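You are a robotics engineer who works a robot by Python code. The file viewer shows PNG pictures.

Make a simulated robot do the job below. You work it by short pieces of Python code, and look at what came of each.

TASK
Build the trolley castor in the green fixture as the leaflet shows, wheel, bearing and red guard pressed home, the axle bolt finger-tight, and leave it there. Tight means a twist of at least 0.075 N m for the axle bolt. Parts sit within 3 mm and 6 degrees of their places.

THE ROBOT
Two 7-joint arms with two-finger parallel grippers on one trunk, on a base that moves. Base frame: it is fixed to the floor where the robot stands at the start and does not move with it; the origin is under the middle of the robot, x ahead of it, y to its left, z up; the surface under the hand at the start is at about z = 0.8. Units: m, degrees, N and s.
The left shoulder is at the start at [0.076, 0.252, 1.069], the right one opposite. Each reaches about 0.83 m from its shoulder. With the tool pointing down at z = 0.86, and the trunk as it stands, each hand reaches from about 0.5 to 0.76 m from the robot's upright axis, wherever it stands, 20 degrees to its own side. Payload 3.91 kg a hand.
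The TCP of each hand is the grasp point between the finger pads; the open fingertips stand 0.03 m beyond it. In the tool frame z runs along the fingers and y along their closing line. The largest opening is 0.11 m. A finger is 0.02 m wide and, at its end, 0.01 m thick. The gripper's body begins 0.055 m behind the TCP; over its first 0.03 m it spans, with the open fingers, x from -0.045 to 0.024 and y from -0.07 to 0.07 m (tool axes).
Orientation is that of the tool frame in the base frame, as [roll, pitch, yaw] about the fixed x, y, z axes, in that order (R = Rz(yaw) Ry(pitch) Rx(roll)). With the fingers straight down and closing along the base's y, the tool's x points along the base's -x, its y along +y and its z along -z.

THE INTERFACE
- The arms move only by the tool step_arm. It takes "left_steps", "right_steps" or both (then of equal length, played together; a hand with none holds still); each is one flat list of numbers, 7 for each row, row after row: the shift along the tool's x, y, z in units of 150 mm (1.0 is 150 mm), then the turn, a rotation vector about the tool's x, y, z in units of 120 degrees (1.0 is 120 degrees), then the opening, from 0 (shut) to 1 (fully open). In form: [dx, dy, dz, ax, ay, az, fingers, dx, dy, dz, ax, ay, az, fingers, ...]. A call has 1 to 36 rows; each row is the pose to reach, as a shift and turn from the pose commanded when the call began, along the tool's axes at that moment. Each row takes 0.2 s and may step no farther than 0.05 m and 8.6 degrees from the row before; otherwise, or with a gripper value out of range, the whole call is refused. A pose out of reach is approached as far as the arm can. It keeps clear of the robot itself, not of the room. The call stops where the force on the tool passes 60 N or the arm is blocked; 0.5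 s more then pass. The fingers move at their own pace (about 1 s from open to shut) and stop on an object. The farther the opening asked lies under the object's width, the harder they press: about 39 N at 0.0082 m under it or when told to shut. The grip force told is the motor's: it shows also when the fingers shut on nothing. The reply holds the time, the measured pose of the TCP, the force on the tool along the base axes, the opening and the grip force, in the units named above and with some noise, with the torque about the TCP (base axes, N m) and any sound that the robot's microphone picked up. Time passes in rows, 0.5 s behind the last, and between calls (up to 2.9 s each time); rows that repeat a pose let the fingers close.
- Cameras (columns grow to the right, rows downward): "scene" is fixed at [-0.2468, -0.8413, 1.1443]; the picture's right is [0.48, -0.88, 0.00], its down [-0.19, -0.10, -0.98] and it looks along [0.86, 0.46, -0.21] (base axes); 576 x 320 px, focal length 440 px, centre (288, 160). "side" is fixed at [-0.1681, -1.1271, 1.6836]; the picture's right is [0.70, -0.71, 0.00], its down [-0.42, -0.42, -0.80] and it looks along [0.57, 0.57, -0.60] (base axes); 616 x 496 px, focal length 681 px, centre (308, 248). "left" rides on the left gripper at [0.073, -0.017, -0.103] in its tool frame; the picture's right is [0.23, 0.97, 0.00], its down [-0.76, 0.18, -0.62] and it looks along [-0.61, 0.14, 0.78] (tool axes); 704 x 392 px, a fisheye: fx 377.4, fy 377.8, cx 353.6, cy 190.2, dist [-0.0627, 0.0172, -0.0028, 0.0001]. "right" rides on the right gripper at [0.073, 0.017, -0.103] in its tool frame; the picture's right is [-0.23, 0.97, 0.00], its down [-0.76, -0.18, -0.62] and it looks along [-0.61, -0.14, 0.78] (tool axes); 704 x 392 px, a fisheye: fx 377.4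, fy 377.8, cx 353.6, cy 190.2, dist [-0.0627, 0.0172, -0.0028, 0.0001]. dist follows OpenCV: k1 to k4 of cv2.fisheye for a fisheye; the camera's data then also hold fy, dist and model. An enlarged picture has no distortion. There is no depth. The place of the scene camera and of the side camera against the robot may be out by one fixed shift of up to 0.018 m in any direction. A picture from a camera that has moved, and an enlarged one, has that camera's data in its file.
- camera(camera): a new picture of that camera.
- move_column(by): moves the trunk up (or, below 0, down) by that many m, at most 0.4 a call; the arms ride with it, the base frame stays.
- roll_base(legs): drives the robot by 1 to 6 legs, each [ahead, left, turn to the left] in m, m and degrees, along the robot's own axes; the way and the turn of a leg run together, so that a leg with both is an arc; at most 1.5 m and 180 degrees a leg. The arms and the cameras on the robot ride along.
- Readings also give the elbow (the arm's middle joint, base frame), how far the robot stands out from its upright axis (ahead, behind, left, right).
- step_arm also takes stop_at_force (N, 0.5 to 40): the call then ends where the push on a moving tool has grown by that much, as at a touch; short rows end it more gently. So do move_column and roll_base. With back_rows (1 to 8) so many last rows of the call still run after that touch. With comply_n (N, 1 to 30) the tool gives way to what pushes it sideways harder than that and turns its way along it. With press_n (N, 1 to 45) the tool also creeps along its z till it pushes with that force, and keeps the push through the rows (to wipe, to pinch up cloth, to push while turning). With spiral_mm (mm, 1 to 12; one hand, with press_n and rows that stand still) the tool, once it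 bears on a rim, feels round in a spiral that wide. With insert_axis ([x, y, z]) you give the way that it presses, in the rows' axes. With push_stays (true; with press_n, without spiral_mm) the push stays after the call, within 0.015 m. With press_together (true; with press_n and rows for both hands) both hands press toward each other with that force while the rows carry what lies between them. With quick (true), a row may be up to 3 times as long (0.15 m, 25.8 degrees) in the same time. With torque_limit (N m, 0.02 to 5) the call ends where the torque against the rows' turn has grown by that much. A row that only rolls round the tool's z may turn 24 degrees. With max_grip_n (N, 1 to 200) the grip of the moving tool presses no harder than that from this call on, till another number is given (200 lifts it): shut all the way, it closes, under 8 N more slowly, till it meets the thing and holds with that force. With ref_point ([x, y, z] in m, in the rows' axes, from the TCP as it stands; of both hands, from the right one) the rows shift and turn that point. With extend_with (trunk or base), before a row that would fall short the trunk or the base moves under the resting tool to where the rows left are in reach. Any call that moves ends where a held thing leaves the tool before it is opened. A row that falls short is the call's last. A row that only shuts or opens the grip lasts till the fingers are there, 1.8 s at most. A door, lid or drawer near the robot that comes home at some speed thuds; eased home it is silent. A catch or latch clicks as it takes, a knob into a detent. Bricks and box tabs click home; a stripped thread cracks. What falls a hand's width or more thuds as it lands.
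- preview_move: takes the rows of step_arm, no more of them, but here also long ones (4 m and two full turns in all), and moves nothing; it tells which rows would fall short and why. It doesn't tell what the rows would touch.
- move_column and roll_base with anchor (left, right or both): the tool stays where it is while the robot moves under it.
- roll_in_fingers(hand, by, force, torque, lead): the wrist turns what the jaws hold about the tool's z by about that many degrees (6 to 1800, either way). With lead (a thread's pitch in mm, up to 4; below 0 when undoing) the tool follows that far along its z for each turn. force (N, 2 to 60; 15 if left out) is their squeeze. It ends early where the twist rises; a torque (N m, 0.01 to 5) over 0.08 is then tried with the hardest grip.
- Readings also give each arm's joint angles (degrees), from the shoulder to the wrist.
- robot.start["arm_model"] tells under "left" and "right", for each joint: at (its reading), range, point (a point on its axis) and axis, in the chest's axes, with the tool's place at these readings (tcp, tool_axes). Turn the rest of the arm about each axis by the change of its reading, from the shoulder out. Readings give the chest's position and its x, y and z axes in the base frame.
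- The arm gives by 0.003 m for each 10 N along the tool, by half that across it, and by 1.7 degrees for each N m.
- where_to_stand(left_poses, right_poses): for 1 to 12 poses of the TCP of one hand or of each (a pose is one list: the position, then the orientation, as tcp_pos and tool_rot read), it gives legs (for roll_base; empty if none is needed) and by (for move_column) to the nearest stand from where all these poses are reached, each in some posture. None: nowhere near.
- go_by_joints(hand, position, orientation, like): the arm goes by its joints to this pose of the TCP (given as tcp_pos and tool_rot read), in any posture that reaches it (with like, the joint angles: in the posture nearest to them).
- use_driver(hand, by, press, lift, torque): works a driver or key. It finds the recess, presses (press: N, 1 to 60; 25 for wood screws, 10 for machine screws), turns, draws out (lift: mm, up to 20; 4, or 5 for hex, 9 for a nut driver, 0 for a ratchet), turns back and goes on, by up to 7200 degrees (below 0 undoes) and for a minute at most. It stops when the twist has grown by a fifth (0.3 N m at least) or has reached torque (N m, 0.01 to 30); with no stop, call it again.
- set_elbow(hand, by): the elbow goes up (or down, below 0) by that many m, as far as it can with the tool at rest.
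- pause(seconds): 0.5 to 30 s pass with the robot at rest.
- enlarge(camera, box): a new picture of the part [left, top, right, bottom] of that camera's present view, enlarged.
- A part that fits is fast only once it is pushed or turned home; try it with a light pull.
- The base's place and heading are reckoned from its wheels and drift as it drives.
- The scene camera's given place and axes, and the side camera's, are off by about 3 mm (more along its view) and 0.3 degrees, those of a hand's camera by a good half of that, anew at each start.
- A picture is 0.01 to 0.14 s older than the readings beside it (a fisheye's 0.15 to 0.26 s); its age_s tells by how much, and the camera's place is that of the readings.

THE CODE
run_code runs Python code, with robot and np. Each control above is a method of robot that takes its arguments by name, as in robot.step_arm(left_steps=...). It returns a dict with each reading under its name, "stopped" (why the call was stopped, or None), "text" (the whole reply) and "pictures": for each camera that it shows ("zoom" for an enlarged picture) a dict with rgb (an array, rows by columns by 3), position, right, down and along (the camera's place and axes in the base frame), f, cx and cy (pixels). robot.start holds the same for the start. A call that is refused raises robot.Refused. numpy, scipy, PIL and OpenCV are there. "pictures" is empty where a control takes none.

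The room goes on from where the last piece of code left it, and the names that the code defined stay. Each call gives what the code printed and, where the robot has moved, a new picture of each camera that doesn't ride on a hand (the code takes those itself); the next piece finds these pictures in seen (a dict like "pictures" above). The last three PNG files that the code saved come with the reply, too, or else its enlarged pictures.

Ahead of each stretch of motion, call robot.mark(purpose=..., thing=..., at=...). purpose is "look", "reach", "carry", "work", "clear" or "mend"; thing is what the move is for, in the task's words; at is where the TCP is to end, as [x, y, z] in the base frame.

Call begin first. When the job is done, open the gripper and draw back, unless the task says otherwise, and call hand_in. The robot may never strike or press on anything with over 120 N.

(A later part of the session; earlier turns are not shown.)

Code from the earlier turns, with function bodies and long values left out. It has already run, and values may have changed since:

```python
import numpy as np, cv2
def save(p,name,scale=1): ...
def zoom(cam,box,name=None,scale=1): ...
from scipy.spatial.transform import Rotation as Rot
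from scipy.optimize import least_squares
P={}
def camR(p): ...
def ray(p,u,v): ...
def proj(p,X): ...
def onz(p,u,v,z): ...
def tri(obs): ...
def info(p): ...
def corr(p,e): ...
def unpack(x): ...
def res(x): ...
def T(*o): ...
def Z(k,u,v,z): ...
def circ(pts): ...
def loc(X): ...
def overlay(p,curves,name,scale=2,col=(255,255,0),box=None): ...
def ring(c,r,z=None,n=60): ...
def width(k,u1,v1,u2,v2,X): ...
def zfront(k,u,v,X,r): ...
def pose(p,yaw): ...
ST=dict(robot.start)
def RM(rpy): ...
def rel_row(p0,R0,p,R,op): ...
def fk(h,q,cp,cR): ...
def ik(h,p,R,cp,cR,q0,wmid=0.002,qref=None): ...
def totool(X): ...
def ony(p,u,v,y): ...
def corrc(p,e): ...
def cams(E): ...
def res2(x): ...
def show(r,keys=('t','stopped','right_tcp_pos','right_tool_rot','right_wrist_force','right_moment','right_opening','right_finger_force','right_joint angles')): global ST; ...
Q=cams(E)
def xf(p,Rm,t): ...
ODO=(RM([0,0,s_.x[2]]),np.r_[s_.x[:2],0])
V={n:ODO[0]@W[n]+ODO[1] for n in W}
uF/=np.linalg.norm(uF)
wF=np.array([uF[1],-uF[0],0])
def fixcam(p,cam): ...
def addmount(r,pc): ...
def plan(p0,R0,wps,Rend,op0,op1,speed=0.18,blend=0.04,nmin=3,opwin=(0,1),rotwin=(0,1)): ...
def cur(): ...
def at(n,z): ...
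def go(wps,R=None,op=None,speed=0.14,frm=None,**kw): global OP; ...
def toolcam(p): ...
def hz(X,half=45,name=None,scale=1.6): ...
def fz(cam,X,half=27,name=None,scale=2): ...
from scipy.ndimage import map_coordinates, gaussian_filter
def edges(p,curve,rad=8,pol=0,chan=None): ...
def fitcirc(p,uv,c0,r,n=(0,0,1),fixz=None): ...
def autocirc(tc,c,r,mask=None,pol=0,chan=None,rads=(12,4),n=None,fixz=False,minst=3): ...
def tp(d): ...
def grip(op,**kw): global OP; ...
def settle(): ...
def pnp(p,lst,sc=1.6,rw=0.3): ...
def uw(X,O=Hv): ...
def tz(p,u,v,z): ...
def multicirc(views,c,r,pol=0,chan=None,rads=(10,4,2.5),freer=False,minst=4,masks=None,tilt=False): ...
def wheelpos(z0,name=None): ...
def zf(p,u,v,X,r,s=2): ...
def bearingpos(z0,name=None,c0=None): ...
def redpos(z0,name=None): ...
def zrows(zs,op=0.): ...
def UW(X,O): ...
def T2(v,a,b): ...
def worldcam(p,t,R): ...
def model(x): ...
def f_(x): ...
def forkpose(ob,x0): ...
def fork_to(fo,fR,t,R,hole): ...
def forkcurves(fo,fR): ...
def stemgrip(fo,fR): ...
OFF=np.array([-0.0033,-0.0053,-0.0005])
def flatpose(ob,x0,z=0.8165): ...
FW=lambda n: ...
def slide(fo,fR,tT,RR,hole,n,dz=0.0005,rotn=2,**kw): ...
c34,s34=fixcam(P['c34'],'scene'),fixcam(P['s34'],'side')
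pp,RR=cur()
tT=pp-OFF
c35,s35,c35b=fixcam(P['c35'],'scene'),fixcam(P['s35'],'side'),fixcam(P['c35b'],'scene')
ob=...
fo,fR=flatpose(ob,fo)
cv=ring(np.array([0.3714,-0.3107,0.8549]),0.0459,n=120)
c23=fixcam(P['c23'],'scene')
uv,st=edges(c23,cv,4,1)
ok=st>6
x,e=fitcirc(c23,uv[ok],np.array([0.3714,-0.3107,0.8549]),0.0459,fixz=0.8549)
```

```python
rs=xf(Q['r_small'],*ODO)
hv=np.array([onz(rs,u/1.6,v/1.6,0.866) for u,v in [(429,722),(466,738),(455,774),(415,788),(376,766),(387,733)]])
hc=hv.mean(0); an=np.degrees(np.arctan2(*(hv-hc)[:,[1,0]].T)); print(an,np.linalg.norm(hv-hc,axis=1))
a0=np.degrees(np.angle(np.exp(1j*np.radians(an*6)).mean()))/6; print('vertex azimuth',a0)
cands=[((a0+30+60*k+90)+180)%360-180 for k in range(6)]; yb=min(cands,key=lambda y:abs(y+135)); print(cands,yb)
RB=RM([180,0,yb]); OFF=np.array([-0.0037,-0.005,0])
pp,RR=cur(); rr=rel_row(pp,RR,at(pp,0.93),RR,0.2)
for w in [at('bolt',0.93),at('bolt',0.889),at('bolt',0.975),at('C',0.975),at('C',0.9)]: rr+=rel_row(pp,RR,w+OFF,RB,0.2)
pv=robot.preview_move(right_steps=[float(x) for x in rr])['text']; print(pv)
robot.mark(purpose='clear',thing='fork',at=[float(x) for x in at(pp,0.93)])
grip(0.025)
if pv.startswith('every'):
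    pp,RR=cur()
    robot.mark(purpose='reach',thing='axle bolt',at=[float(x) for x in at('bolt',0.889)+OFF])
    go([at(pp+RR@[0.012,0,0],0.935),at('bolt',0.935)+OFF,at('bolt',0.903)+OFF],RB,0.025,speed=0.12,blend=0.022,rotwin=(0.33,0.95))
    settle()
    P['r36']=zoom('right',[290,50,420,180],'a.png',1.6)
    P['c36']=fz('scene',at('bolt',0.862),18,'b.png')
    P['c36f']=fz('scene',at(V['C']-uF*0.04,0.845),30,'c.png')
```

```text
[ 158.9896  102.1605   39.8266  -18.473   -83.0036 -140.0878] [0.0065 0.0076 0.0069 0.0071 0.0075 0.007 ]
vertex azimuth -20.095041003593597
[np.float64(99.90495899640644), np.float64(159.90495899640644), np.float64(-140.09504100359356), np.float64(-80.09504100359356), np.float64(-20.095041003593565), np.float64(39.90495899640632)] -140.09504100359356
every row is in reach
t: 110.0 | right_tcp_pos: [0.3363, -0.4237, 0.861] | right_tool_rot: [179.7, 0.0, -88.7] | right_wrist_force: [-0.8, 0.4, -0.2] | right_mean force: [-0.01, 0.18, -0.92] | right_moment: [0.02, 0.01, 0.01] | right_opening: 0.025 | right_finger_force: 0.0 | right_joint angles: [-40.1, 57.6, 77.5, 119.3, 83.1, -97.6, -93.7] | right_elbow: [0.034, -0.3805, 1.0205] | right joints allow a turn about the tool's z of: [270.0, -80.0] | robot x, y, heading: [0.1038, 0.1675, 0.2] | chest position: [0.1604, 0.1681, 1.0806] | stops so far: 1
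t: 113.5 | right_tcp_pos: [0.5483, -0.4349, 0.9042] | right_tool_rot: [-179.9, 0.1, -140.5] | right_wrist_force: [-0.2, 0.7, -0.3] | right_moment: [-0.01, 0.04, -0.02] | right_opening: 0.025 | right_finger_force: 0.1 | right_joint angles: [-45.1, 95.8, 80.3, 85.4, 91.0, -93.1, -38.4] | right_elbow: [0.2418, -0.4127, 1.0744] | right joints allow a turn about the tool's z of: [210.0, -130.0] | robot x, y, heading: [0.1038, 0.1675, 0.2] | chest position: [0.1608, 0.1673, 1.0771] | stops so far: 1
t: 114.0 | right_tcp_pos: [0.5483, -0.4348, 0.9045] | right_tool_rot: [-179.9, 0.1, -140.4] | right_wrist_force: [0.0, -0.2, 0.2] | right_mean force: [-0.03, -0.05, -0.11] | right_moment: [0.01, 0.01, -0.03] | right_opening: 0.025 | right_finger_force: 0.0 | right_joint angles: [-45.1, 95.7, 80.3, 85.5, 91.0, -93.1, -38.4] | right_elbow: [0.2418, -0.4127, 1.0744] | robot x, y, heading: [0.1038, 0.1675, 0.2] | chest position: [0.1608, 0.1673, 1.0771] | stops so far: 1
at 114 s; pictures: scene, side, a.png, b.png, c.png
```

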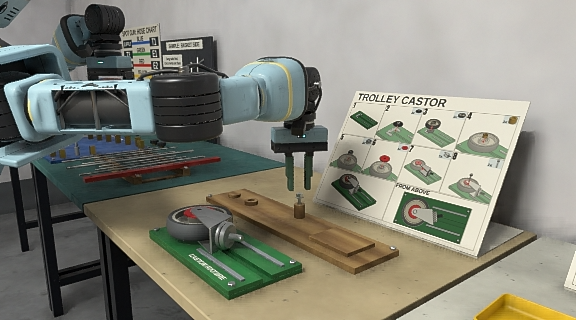

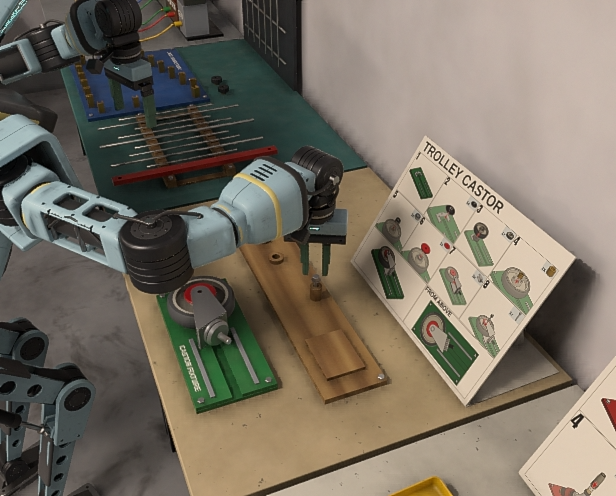

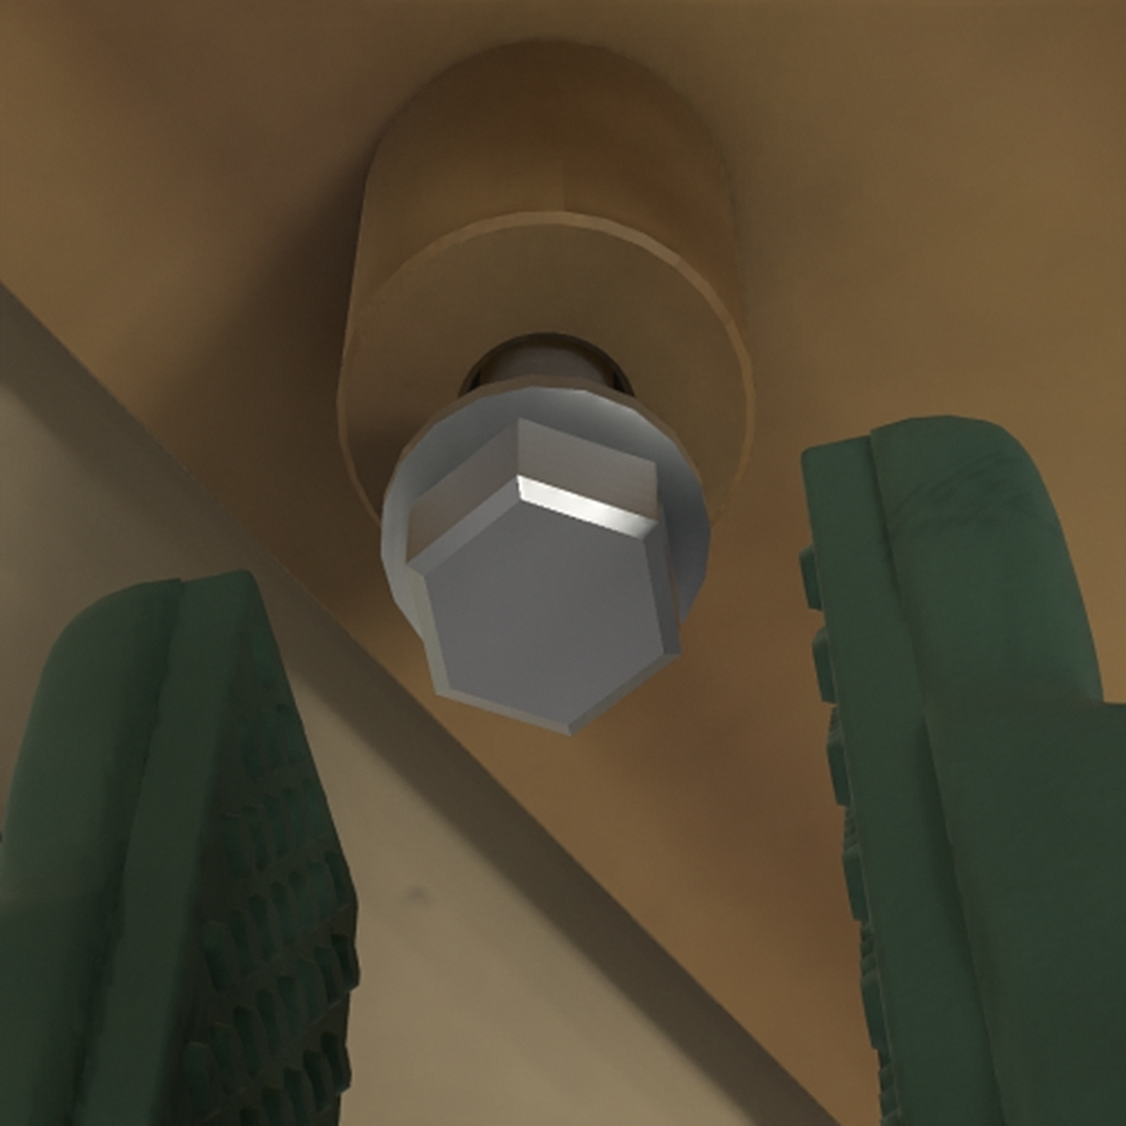

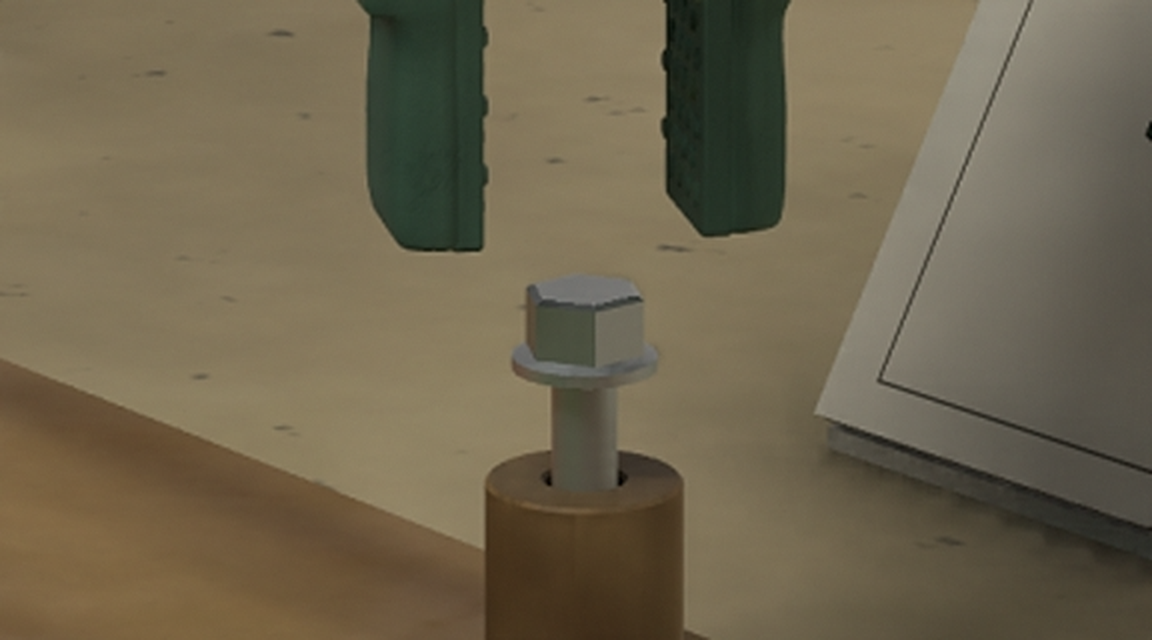

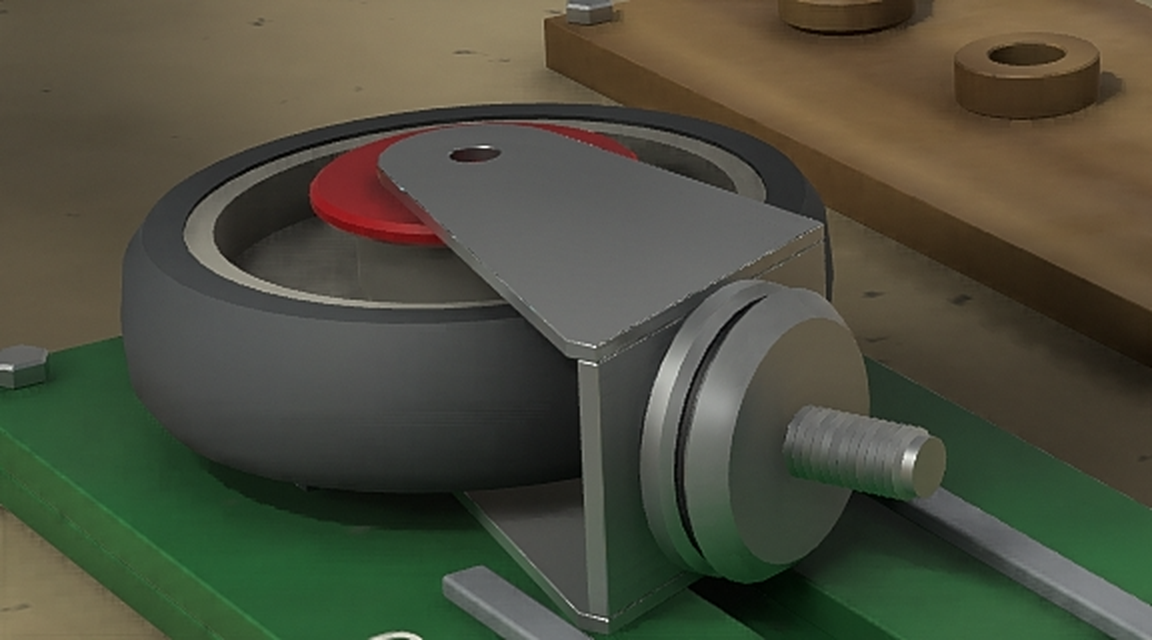

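```python
c36=fixcam(P['c36'],'scene'); pp,RR=cur(); tc=toolcam(P['r36'])
zt=zf(c36,585,289,V['bolt'],0); zfl=zf(c36,585,357,V['bolt'],0); zfb=zf(c36,585,389,V['bolt'],0.0089); zh=zf(c36,585,478,V['bolt'],0)
tipz=(zf(c36,483,251,V['bolt']+RR@[.01,.0135,0],0)+zf(c36,702,237,V['bolt']+RR@[.01,-.0135,0],0))/2
print('top',zt,'flange top',zfl,'flange bottom',zfb,'holder',zh,'tips',tipz)
z_=0.03+tipz-zt
hv=np.array([onz(tc,u/1.6,v/1.6,z_) for u,v in [(521,499),(644,540),(664,655),(567,727),(449,690),(424,575)]])
hc=hv.mean(0); print(hc*1000,np.degrees(np.arctan2(*(hv-hc)[:,[1,0]].T)),np.linalg.norm(hv-hc,axis=1)*1000)
cf_,_,cv=autocirc(tc,hc+[0,0,zt-zfl],0.0089,rads=(8,3),fixz=True,mask=lambda a:abs(a-12)<105)
chd,_,cv2_=autocirc(tc,hc+[0,0,zt-zh+0.0005],0.012,rads=(8,3),fixz=True,mask=lambda a:abs(a-12)<120)
P['s36f']=fz('side',at(V['C'],0.86),26,'b.png'); P['c36g']=fz('scene',at(V['C'],0.86),20)
vs=[fixcam(P['c36g'],'scene'),fixcam(P['s36f'],'side')]
rc,_,cv0=multicirc(vs,np.array([0.3714,-0.3107,0.8549]),0.0459,pol=1,rads=(4,3),tilt=True)
HO,rh,cv1=multicirc(vs,at(V['C']+uF*0.0008+wF*0.0012,0.8657),0.0044,rads=(3,2),freer=True)
print(UW(rc,V['C']),UW(HO,V['C']))
overlay(vs[1],[cv0,cv1],'a.png')
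```

```text
top 0.86619 flange top 0.8577 flange bottom 0.85651 holder 0.84252 tips 0.87468
[-0.1557 -1.2603 38.49  ] [   2.6575   62.7564  123.0273 -177.1119 -117.5479  -56.4218] [6.571  6.5518 6.5535 6.577  6.5831 6.5489]
circle [-0.32 -1.29 46.98] r 8.8 n 69 inl 69 med 0.033
circle [ 0.11 -1.34 62.66] r 11.76 n 72 inl 72 med 0.08
mc [ 0.3714 -0.3107  0.8549] r 45.9 tilt [-0.1  -0.07] n [81, 96] inl 158 med 0.24
mc [ 0.3712 -0.3107  0.8655] r 4.33 tilt [0. 0.] n [120, 120] inl 225 med 0.25
[  0.4   1.3 854.9] [  0.3   1.1 865.5]
at 114 s; pictures: b.png, a.png
```

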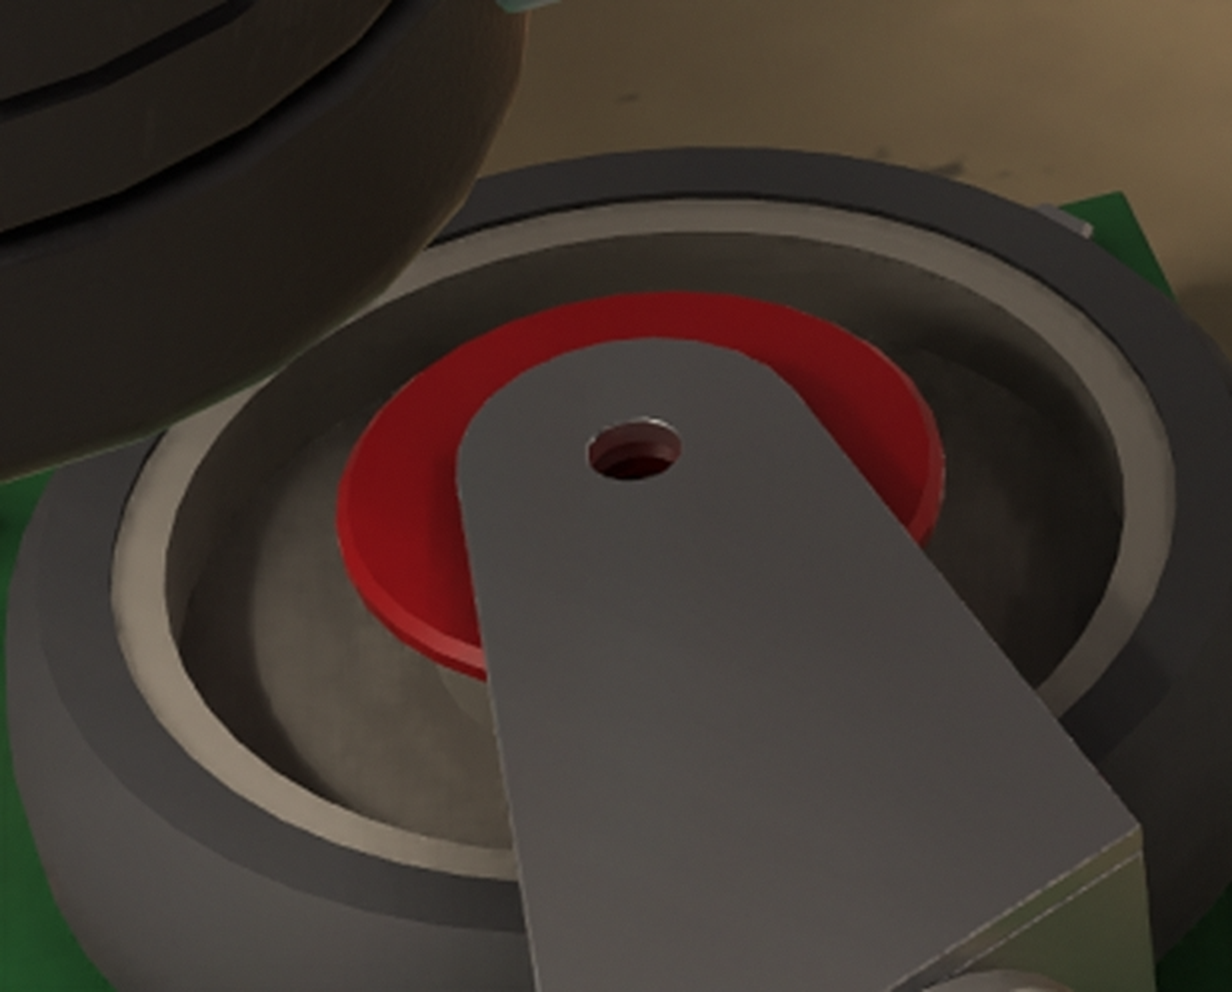

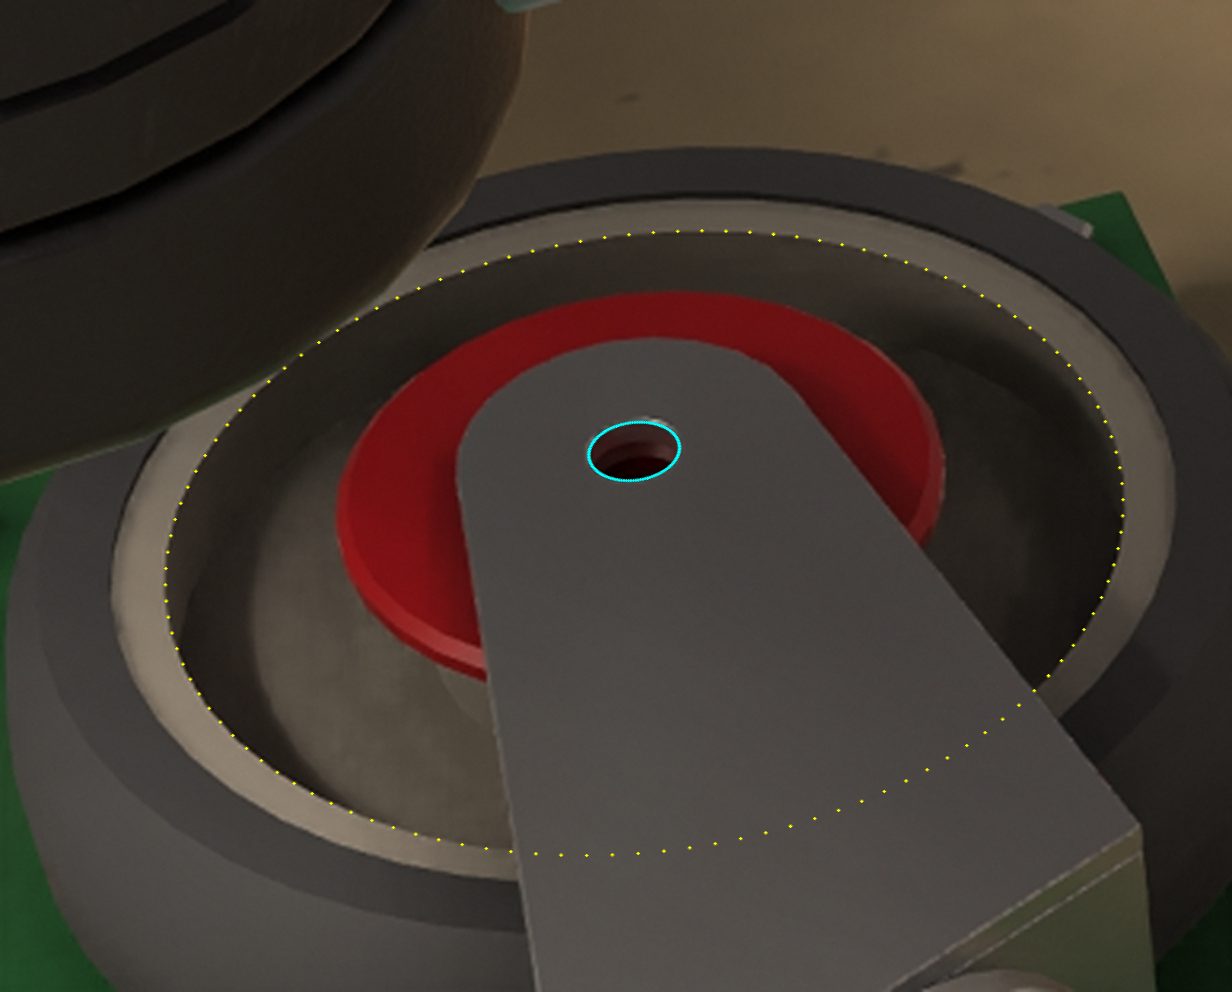

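```python
pp,RR=cur(); RB=RM([180,0,ST['right_tool_rot'][2]-2.7])
g=tp([-0.2,-1.3,15.9])
go([g+[0,0,0.009],g],RB,0.021,speed=0.02,blend=0.003)
r=grip(0,max_grip_n=30)
P['c37']=fz('scene',at('bolt',0.862),18,'a.png')
if 0.011<r['right_opening']<0.0145:
    OFF=np.array([-0.0033,-0.0055,0])
    robot.mark(purpose='carry',thing='axle bolt',at=[float(x) for x in at(HO,0.903)+OFF])
    pp,RR=cur()
    go([at(pp,0.978),at(HO,0.978)+OFF,at(HO,0.960)+OFF],RB,speed=0.1,blend=0.025)
    settle()
    P['c38']=fz('scene',at(HO,0.895),28,'b.png')
    P['s38']=fz('side',at(HO,0.89),30,'c.png')
    P['r38']=zoom('right',[280,10,430,170],'d.png',1.6)
```

```text
t: 115.3 | right_tcp_pos: [0.5499, -0.4358, 0.888] | right_tool_rot: [180.0, 0.0, -142.8] | right_wrist_force: [0.6, 0.1, -0.4] | right_moment: [0.0, 0.0, -0.01] | right_opening: 0.0219 | right_finger_force: 0.1 | right_joint angles: [-46.2, 95.8, 78.8, 85.2, 91.1, -90.5, -36.2] | right_elbow: [0.2427, -0.4084, 1.0735] | right joints allow a turn about the tool's z of: [200.0, -130.0] | robot x, y, heading: [0.1039, 0.1675, 0.2] | chest position: [0.1608, 0.1673, 1.0771] | stops so far: 1
t: 116.2 | right_tcp_pos: [0.5498, -0.4358, 0.888] | right_tool_rot: [-179.9, 0.0, -142.8] | right_wrist_force: [-0.1, -0.3, -0.4] | right_mean force: [0.02, -0.19, -0.17] | right_moment: [0.01, 0.0, -0.03] | right_opening: 0.0137 | right_finger_force: 24.5 | right_joint angles: [-46.2, 95.8, 78.8, 85.3, 91.1, -90.5, -36.2] | right_elbow: [0.2427, -0.4084, 1.0735] | right joints allow a turn about the tool's z of: [200.0, -130.0] | robot x, y, heading: [0.1038, 0.1675, 0.2] | chest position: [0.1608, 0.1673, 1.0771] | stops so far: 1
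t: 119.8 | right_tcp_pos: [0.3675, -0.315, 0.9599] | right_tool_rot: [179.8, 0.0, -143.3] | right_wrist_force: [-1.2, 0.0, 0.0] | right_moment: [0.0, -0.01, 0.01] | right_opening: 0.0137 | right_finger_force: 24.4 | right_joint angles: [-42.1, 69.3, 95.1, 133.0, 100.1, -108.6, -12.9] | right_elbow: [0.0914, -0.4055, 1.046] | right joints allow a turn about the tool's z of: [180.0, -160.0] | robot x, y, heading: [0.1038, 0.1675, 0.2] | chest position: [0.1593, 0.1685, 1.0799] | stops so far: 1
t: 120.3 | right_tcp_pos: [0.3676, -0.315, 0.96] | right_tool_rot: [179.8, 0.0, -143.3] | right_wrist_force: [0.3, 0.3, -0.8] | right_mean force: [0.4, 0.15, -0.5] | right_moment: [-0.01, -0.03, 0.01] | right_opening: 0.0137 | right_finger_force: 24.7 | right_joint angles: [-42.0, 69.3, 95.1, 133.0, 100.0, -108.6, -12.9] | right_elbow: [0.0914, -0.4055, 1.046] | robot x, y, heading: [0.1038, 0.1675, 0.2] | chest position: [0.1593, 0.1685, 1.0799] | stops so far: 1
at 120 s; pictures: scene, side, b.png, c.png, d.png
```

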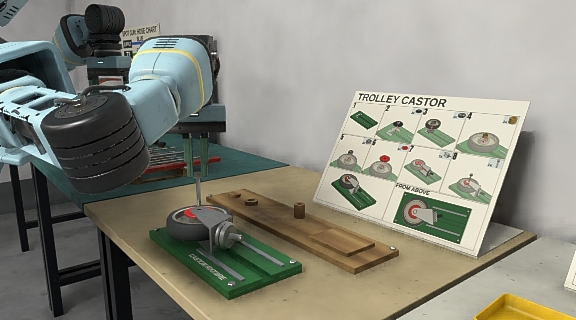

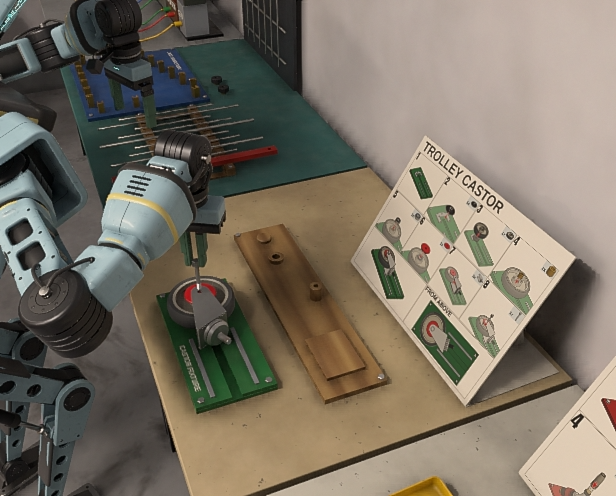

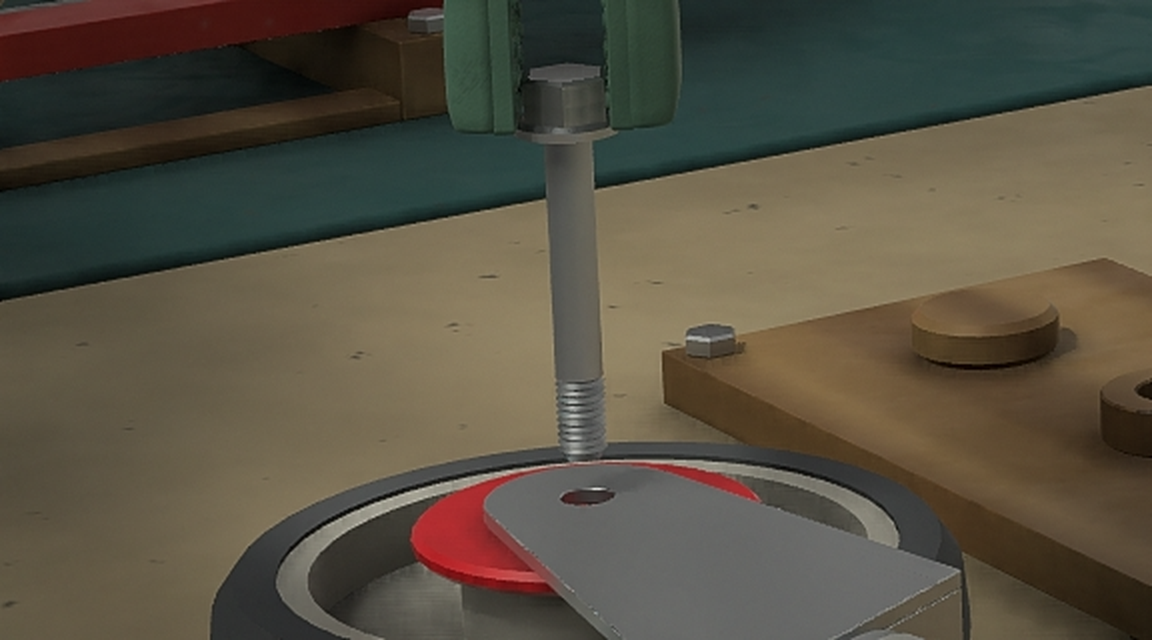

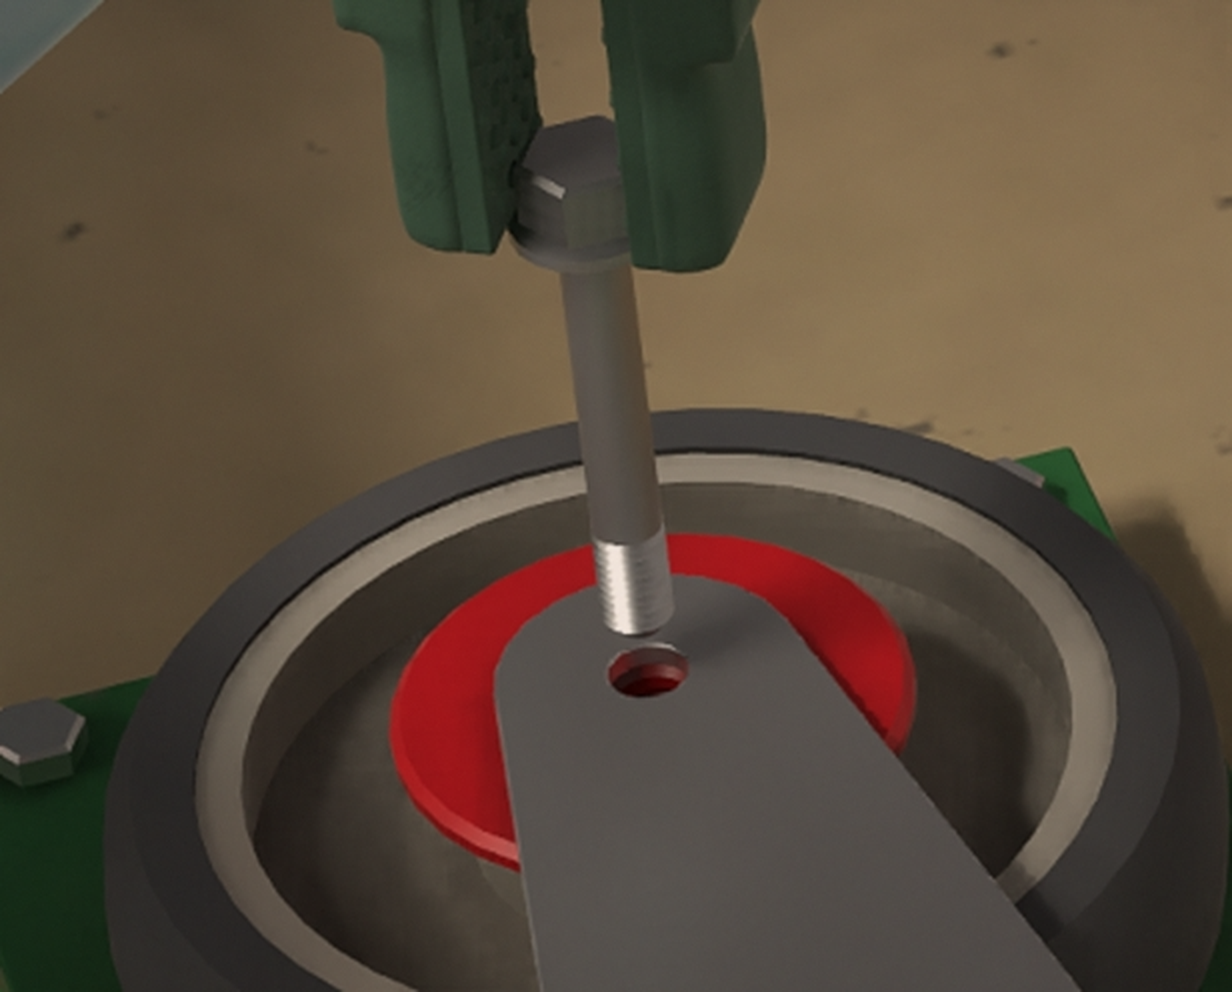

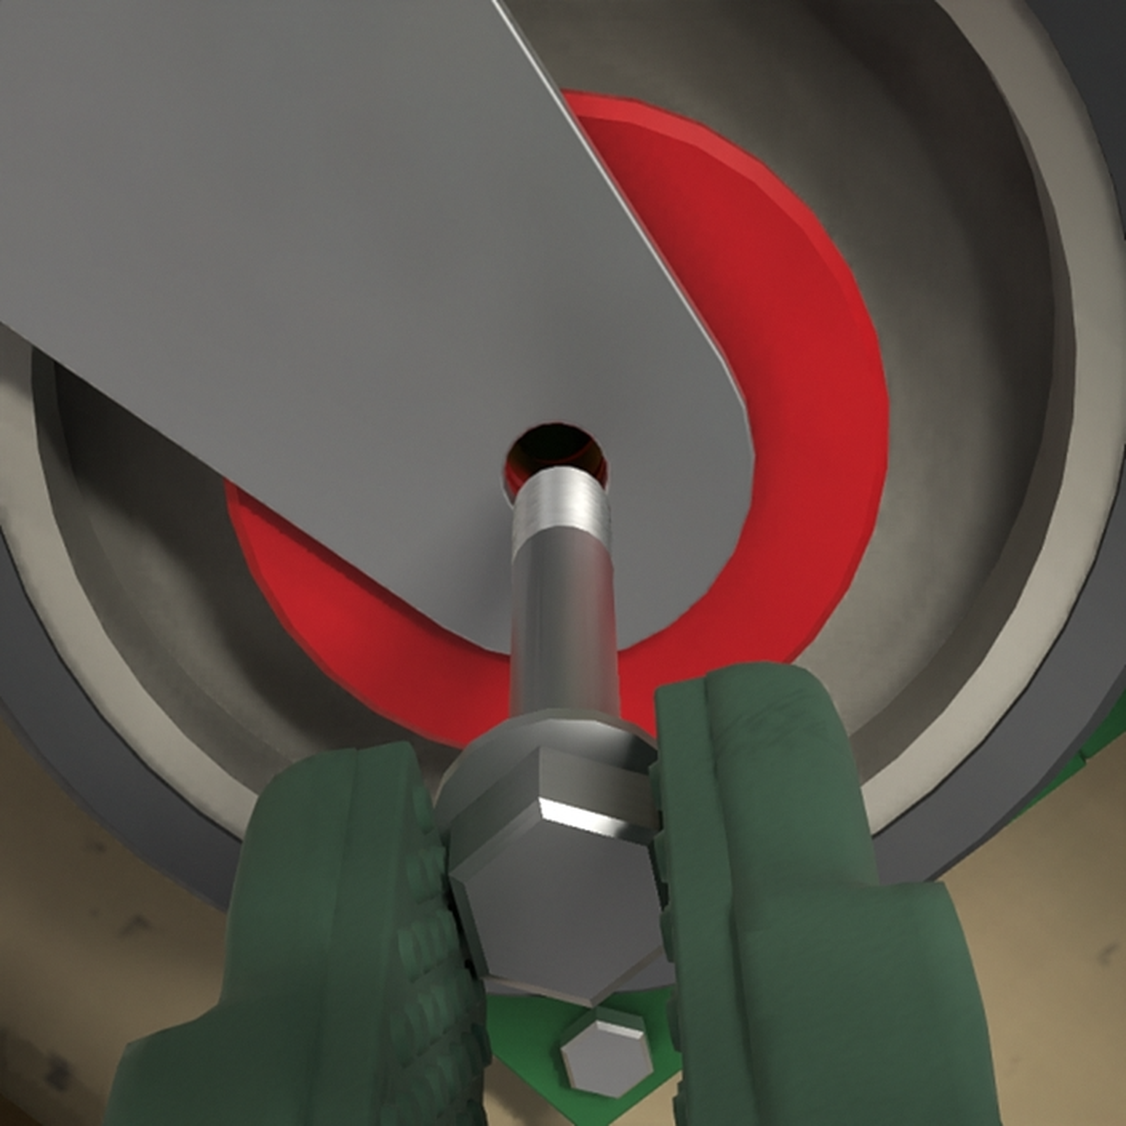

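```python
tc=toolcam(P['r38']); pp,RR=cur()
P['r38w']=zoom('right',[235,0,475,200]); tw=toolcam(P['r38w'])
cr,_,_=autocirc(tw,[0,0,0.105],0.0459,pol=1,rads=(14,5,3))
t38=rc-RR@cr; w38=worldcam(P['r38'],t38,RR); print('tcp',t38)
print('hole by hand cam',onz(w38,555.5/1.6,473/1.6,HO[2]),HO)
c38,s38=fixcam(P['c38'],'scene'),fixcam(P['s38'],'side')
top=tri([(c38,565/2,72/2),(s38,580/2,153/2),(w38,568/1.6,911/1.6)]); print('head top',top)
def sil(p,A,Bp,r,ss):
    ax=(Bp-A)/np.linalg.norm(Bp-A); out=[]
    for sg in (-1,1):
        for s in ss:
            c=A+ax*s; n=np.cross(ax,c-p['position']); n/=np.linalg.norm(n); out.append(c+sg*r*n)
    return np.array(out)
def hedge(p,uv,rad=4):
    im=gaussian_filter(p['rgb'].astype(float),(0.7,0.7,0)); ts=np.arange(-rad,rad+.01,0.125); out=[]
    for u,v_ in uv:
        pr=np.stack([map_coordinates(im[:,:,k],[np.full_like(ts,v_-.5),u+ts-.5],order=3) for k in range(3)],1)
        g=np.linalg.norm(np.gradient(pr,axis=0),axis=1); out.append(u+ts[np.argmax(g)])
    return np.array(out)
A=top[0]; x=np.array([A[0],A[1],A[0],A[1],0.00385,0.051])
ss=np.linspace(0.026,0.049,8)
for rad in (5,2.5):
    un=lambda x:(np.r_[x[:2],A[2]],np.r_[x[2:4],A[2]-0.065])
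    E_=[hedge(p,proj(p,sil(p,*un(x),x[4],ss)),rad) for p in (c38,s38,w38)]
    def f(x):
        a,b=un(x); o=[proj(p,sil(p,a,b,x[4],ss))[:,0]-e for p,e in zip((c38,s38,w38),E_)]
        c=a+(b-a)/np.linalg.norm(b-a)*x[5]; rg=ring(c,x[4])
        o.append(2*np.array([proj(c38,rg)[:,1].max()-381/2,proj(s38,rg)[:,1].max()-545/2,proj(w38,rg)[:,1].min()-526/1.6]))
        o+=[proj(p,a)[0]-np.array(q) for p,q in ((c38,(565/2,72/2)),(s38,(580/2,153/2)),(w38,(568/1.6,911/1.6)))]
        return np.concatenate(o)
    s=least_squares(f,x,x_scale=0.001,loss='soft_l1',f_scale=0.5); x=s.x
a,b=un(x); print(x,s.fun.round(1))
print('head rel hole (tool)',RR.T@(a-HO)*1000,'tip',RR.T@(b-HO)*1000,'tilt',np.degrees((b-a)[:2]/0.065), 'base',(a-HO)*1000,(b-HO)*1000)
```

```text
circle [  0.16  -0.74 105.46] r 45.9 n 71 inl 71 med 0.004
tcp [ 0.3713 -0.3103  0.9604]
hole by hand cam [ 0.371  -0.3108  0.8655] [ 0.3712 -0.3107  0.8655]
head top (array([ 0.3708, -0.3105,  0.9385]), [np.float64(3.7346009322133897e-05), np.float64(8.01793357818863e-05), np.float64(0.00010181044378381521)])
[ 0.3708 -0.3104  0.3711 -0.3102  0.0039  0.0516] [-0.1 -0.4 -0.1  0.2 -0.1 -0.1 -0.1  0.3  0.2  0.6  0.2  0.4  0.1  0.4  0.   0.4 -0.7 -1.1 -0.7 -1.2 -0.3 -0.2 -0.8  0.1 -0.2 -0.2 -0.3 -0.1 -0.7 -0.3 -0.2
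 -1.1 -2.4 -0.3 -0.3 -0.   0.2 -0.   0.1 -0.1  2.5 -0.1 -0.2 -0.1 -0.3 -0.3 -0.9  0.2  0.3  0.2  3.  -0.2  0.1 -0.6 -0.  -0.3  0.7]
head rel hole (tool) [  0.1201   0.7003 -72.988 ] tip [-0.2787  0.4741 -7.9884] tilt [0.2815 0.2106] base [-0.3626  0.2854 72.99  ] [-0.0432  0.5243  7.99  ]
at 120 s; pictures: 361_zoom.png
```

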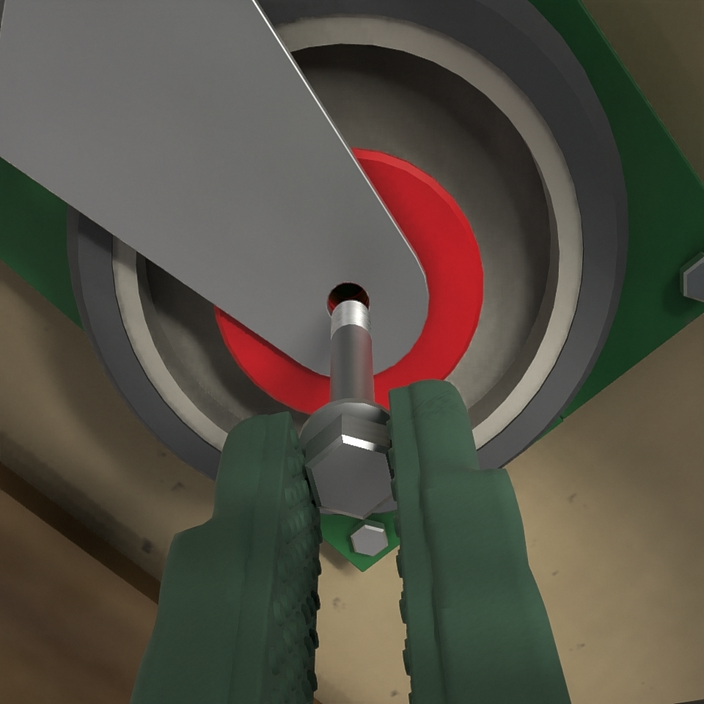

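```python
print('tip z',zf(c38,584,458,HO,0))
pp,RR=cur(); g=pp+[0.0002,-0.00045,-0.060]
go([g+[0,0,0.056],g],speed=0.018,blend=0.002,stop_at_force=4)
P['c39']=fz('scene',at(HO,0.875),20,'b.png')
P['s39']=fz('side',at(HO,0.875),26,'c.png')
P['r39']=zoom('right',[235,0,475,230],'d.png',1.6)
```

```text
tip z 0.87242
t: 124.4 | right_tcp_pos: [0.3673, -0.317, 0.9026] | right_tool_rot: [179.9, 0.0, -143.3] | right_wrist_force: [0.1, 0.1, 0.5] | right_moment: [0.0, 0.0, 0.0] | right_opening: 0.0137 | right_finger_force: 24.4 | right_joint angles: [-44.5, 66.4, 85.1, 134.8, 91.6, -99.3, -15.1] | right_elbow: [0.0765, -0.4, 1.043] | right joints allow a turn about the tool's z of: [180.0, -150.0] | robot x, y, heading: [0.1038, 0.1675, 0.2] | chest position: [0.1593, 0.1686, 1.0799] | stops so far: 1 | stopped in row 17 (right hand): the force on the tool changed by as much as was asked; the commanded pose now lies on the row's line, as far along as the tool got
at 124 s; pictures: scene, side, b.png, c.png, d.png
```

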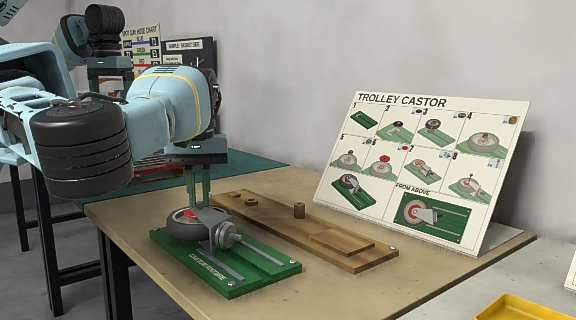

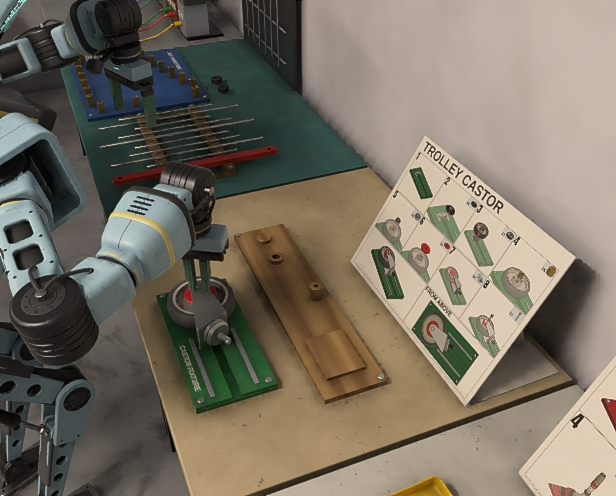

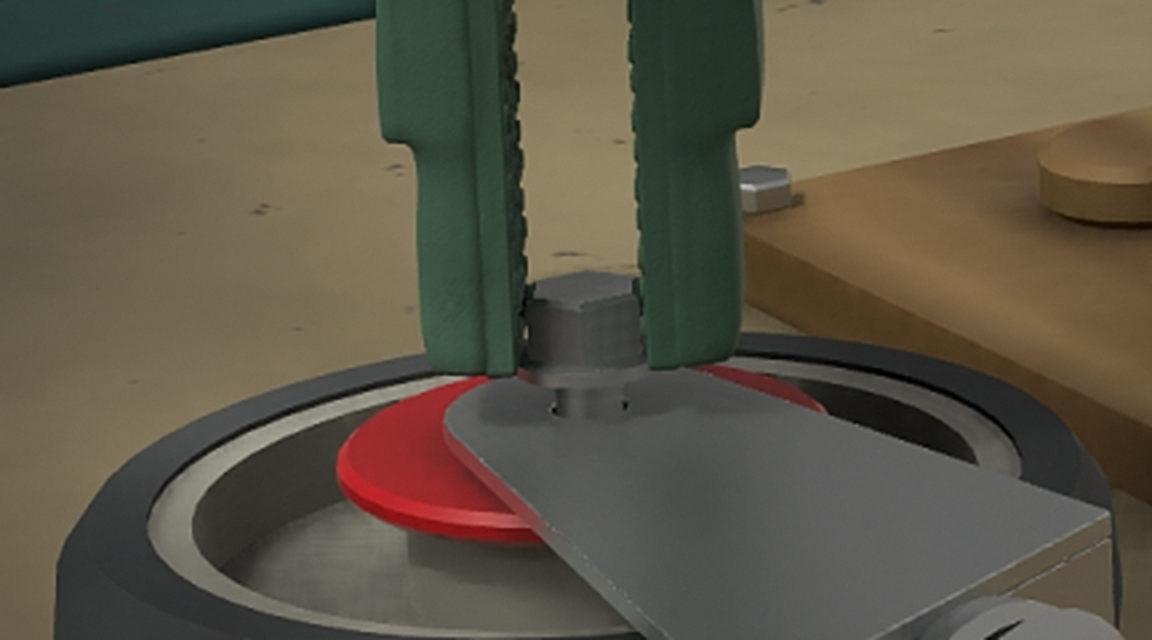

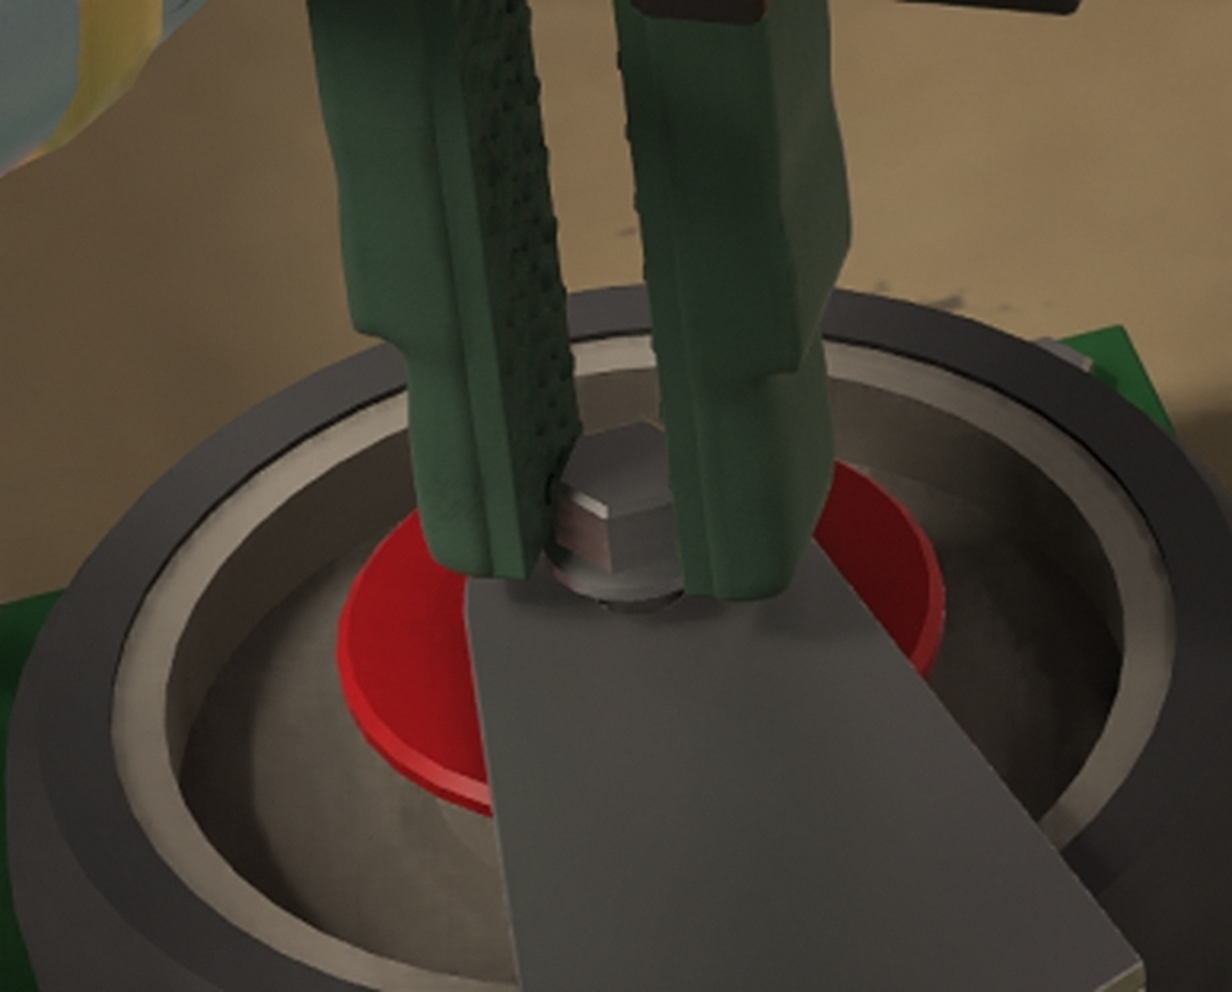

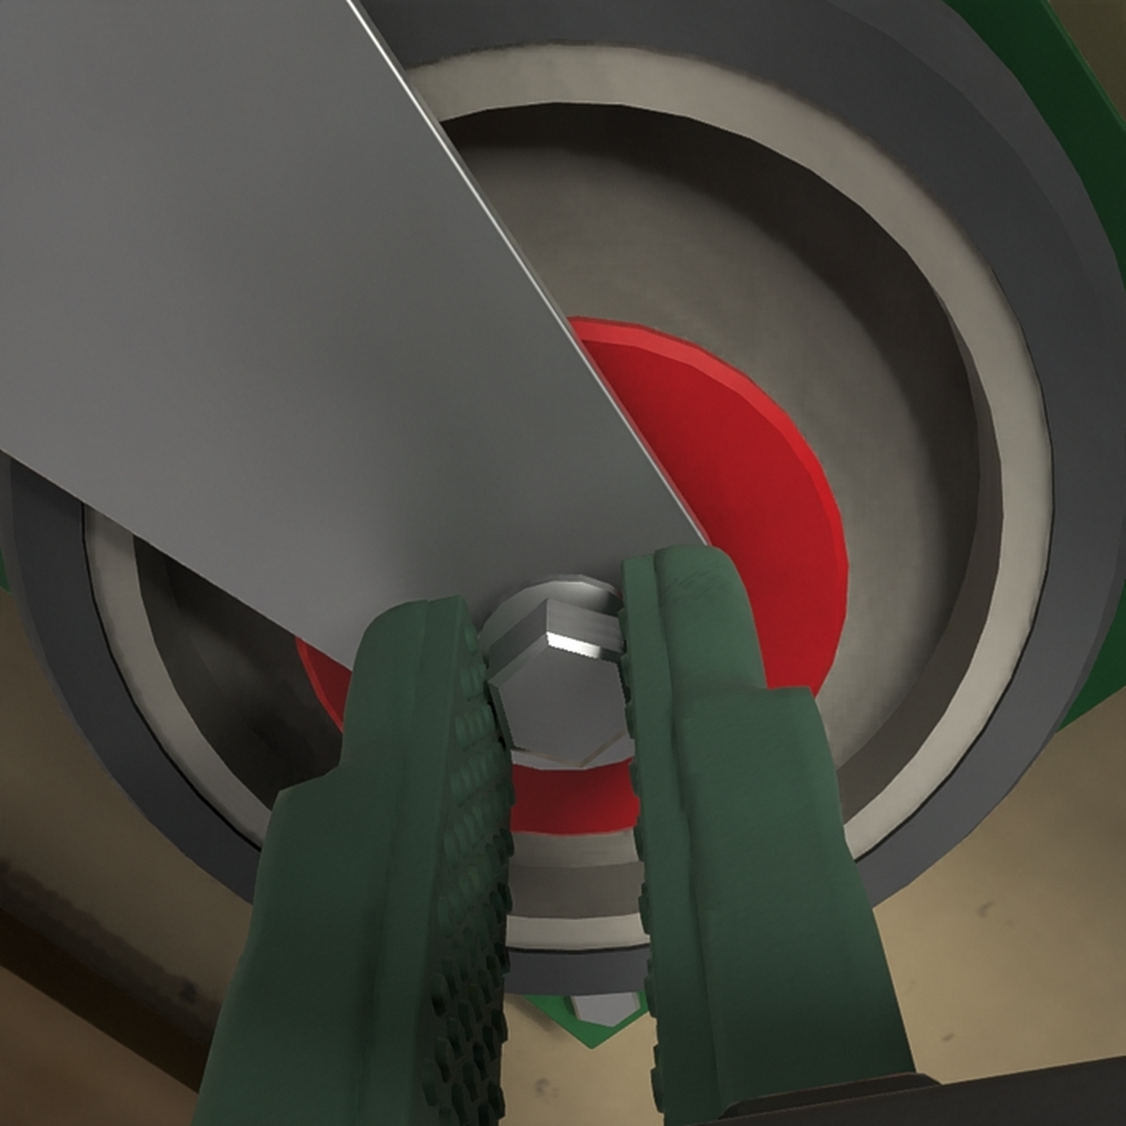

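```python
print({k:ST[k] for k in ST if k not in ('pictures','text','arm_model')})
fz('scene',np.array([0.3712,-0.3107,0.87]),25,'a.png')
fz('side',np.array([0.3712,-0.3107,0.87]),35,'b.png')
zoom('right',[235,0,475,230],'c.png',1.6)
```

```text
{'stopped': "stopped in row 17 (right hand): the force on the tool changed by as much as was asked; the commanded pose now lies on the row's line, as far along as the tool got", 't': 124.4, 'left_tcp_pos': [0.5261, 0.0872, 1.0497], 'left_tool_rot': [180.0, 0.0, -179.8], 'left_wrist_force': [-0.8, 0.7, 0.1], 'left_moment': [0.05, 0.02, -0.02], 'left_opening': 0.1099, 'left_finger_force': 0.1, 'left_joint angles': [126.2, -5.0, -64.6, 85.2, 92.6, -115.3, 92.0], 'left_elbow': [0.5034, 0.3637, 1.1079], 'right_tcp_pos': [0.3673, -0.317, 0.9026], 'right_tool_rot': [179.9, 0.0, -143.3], 'right_wrist_force': [0.1, 0.1, 0.5], 'right_moment': [0.0, 0.0, 0.0], 'right_opening': 0.0137, 'right_finger_force': 24.4, 'right_joint angles': [-44.5, 66.4, 85.1, 134.8, 91.6, -99.3, -15.1], 'right_elbow': [0.0765, -0.4, 1.043], "right joints allow a turn about the tool's z of": [180.0, -150.0], 'trunk travel left (down, up)': [-0.333, 0.181], 'robot x, y, heading': [0.1038, 0.1675, 0.2], 'stands out': [0.483, 0.31, 0.312, 0.632], 'chest position': [0.1593, 0.1686, 1.0799], 'chest axes': [[0.85, 0.0007, -0.5268], [-0.0008, 1.0, 0.0], [0.5268, 0.0005, 0.85]], 'stops so far': 1, 'stopped in row 17 (right hand)': "the force on the tool changed by as much as was asked; the commanded pose now lies on the row's line, as far along as the tool got"}
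at 124 s; pictures: a.png, b.png, c.png
```

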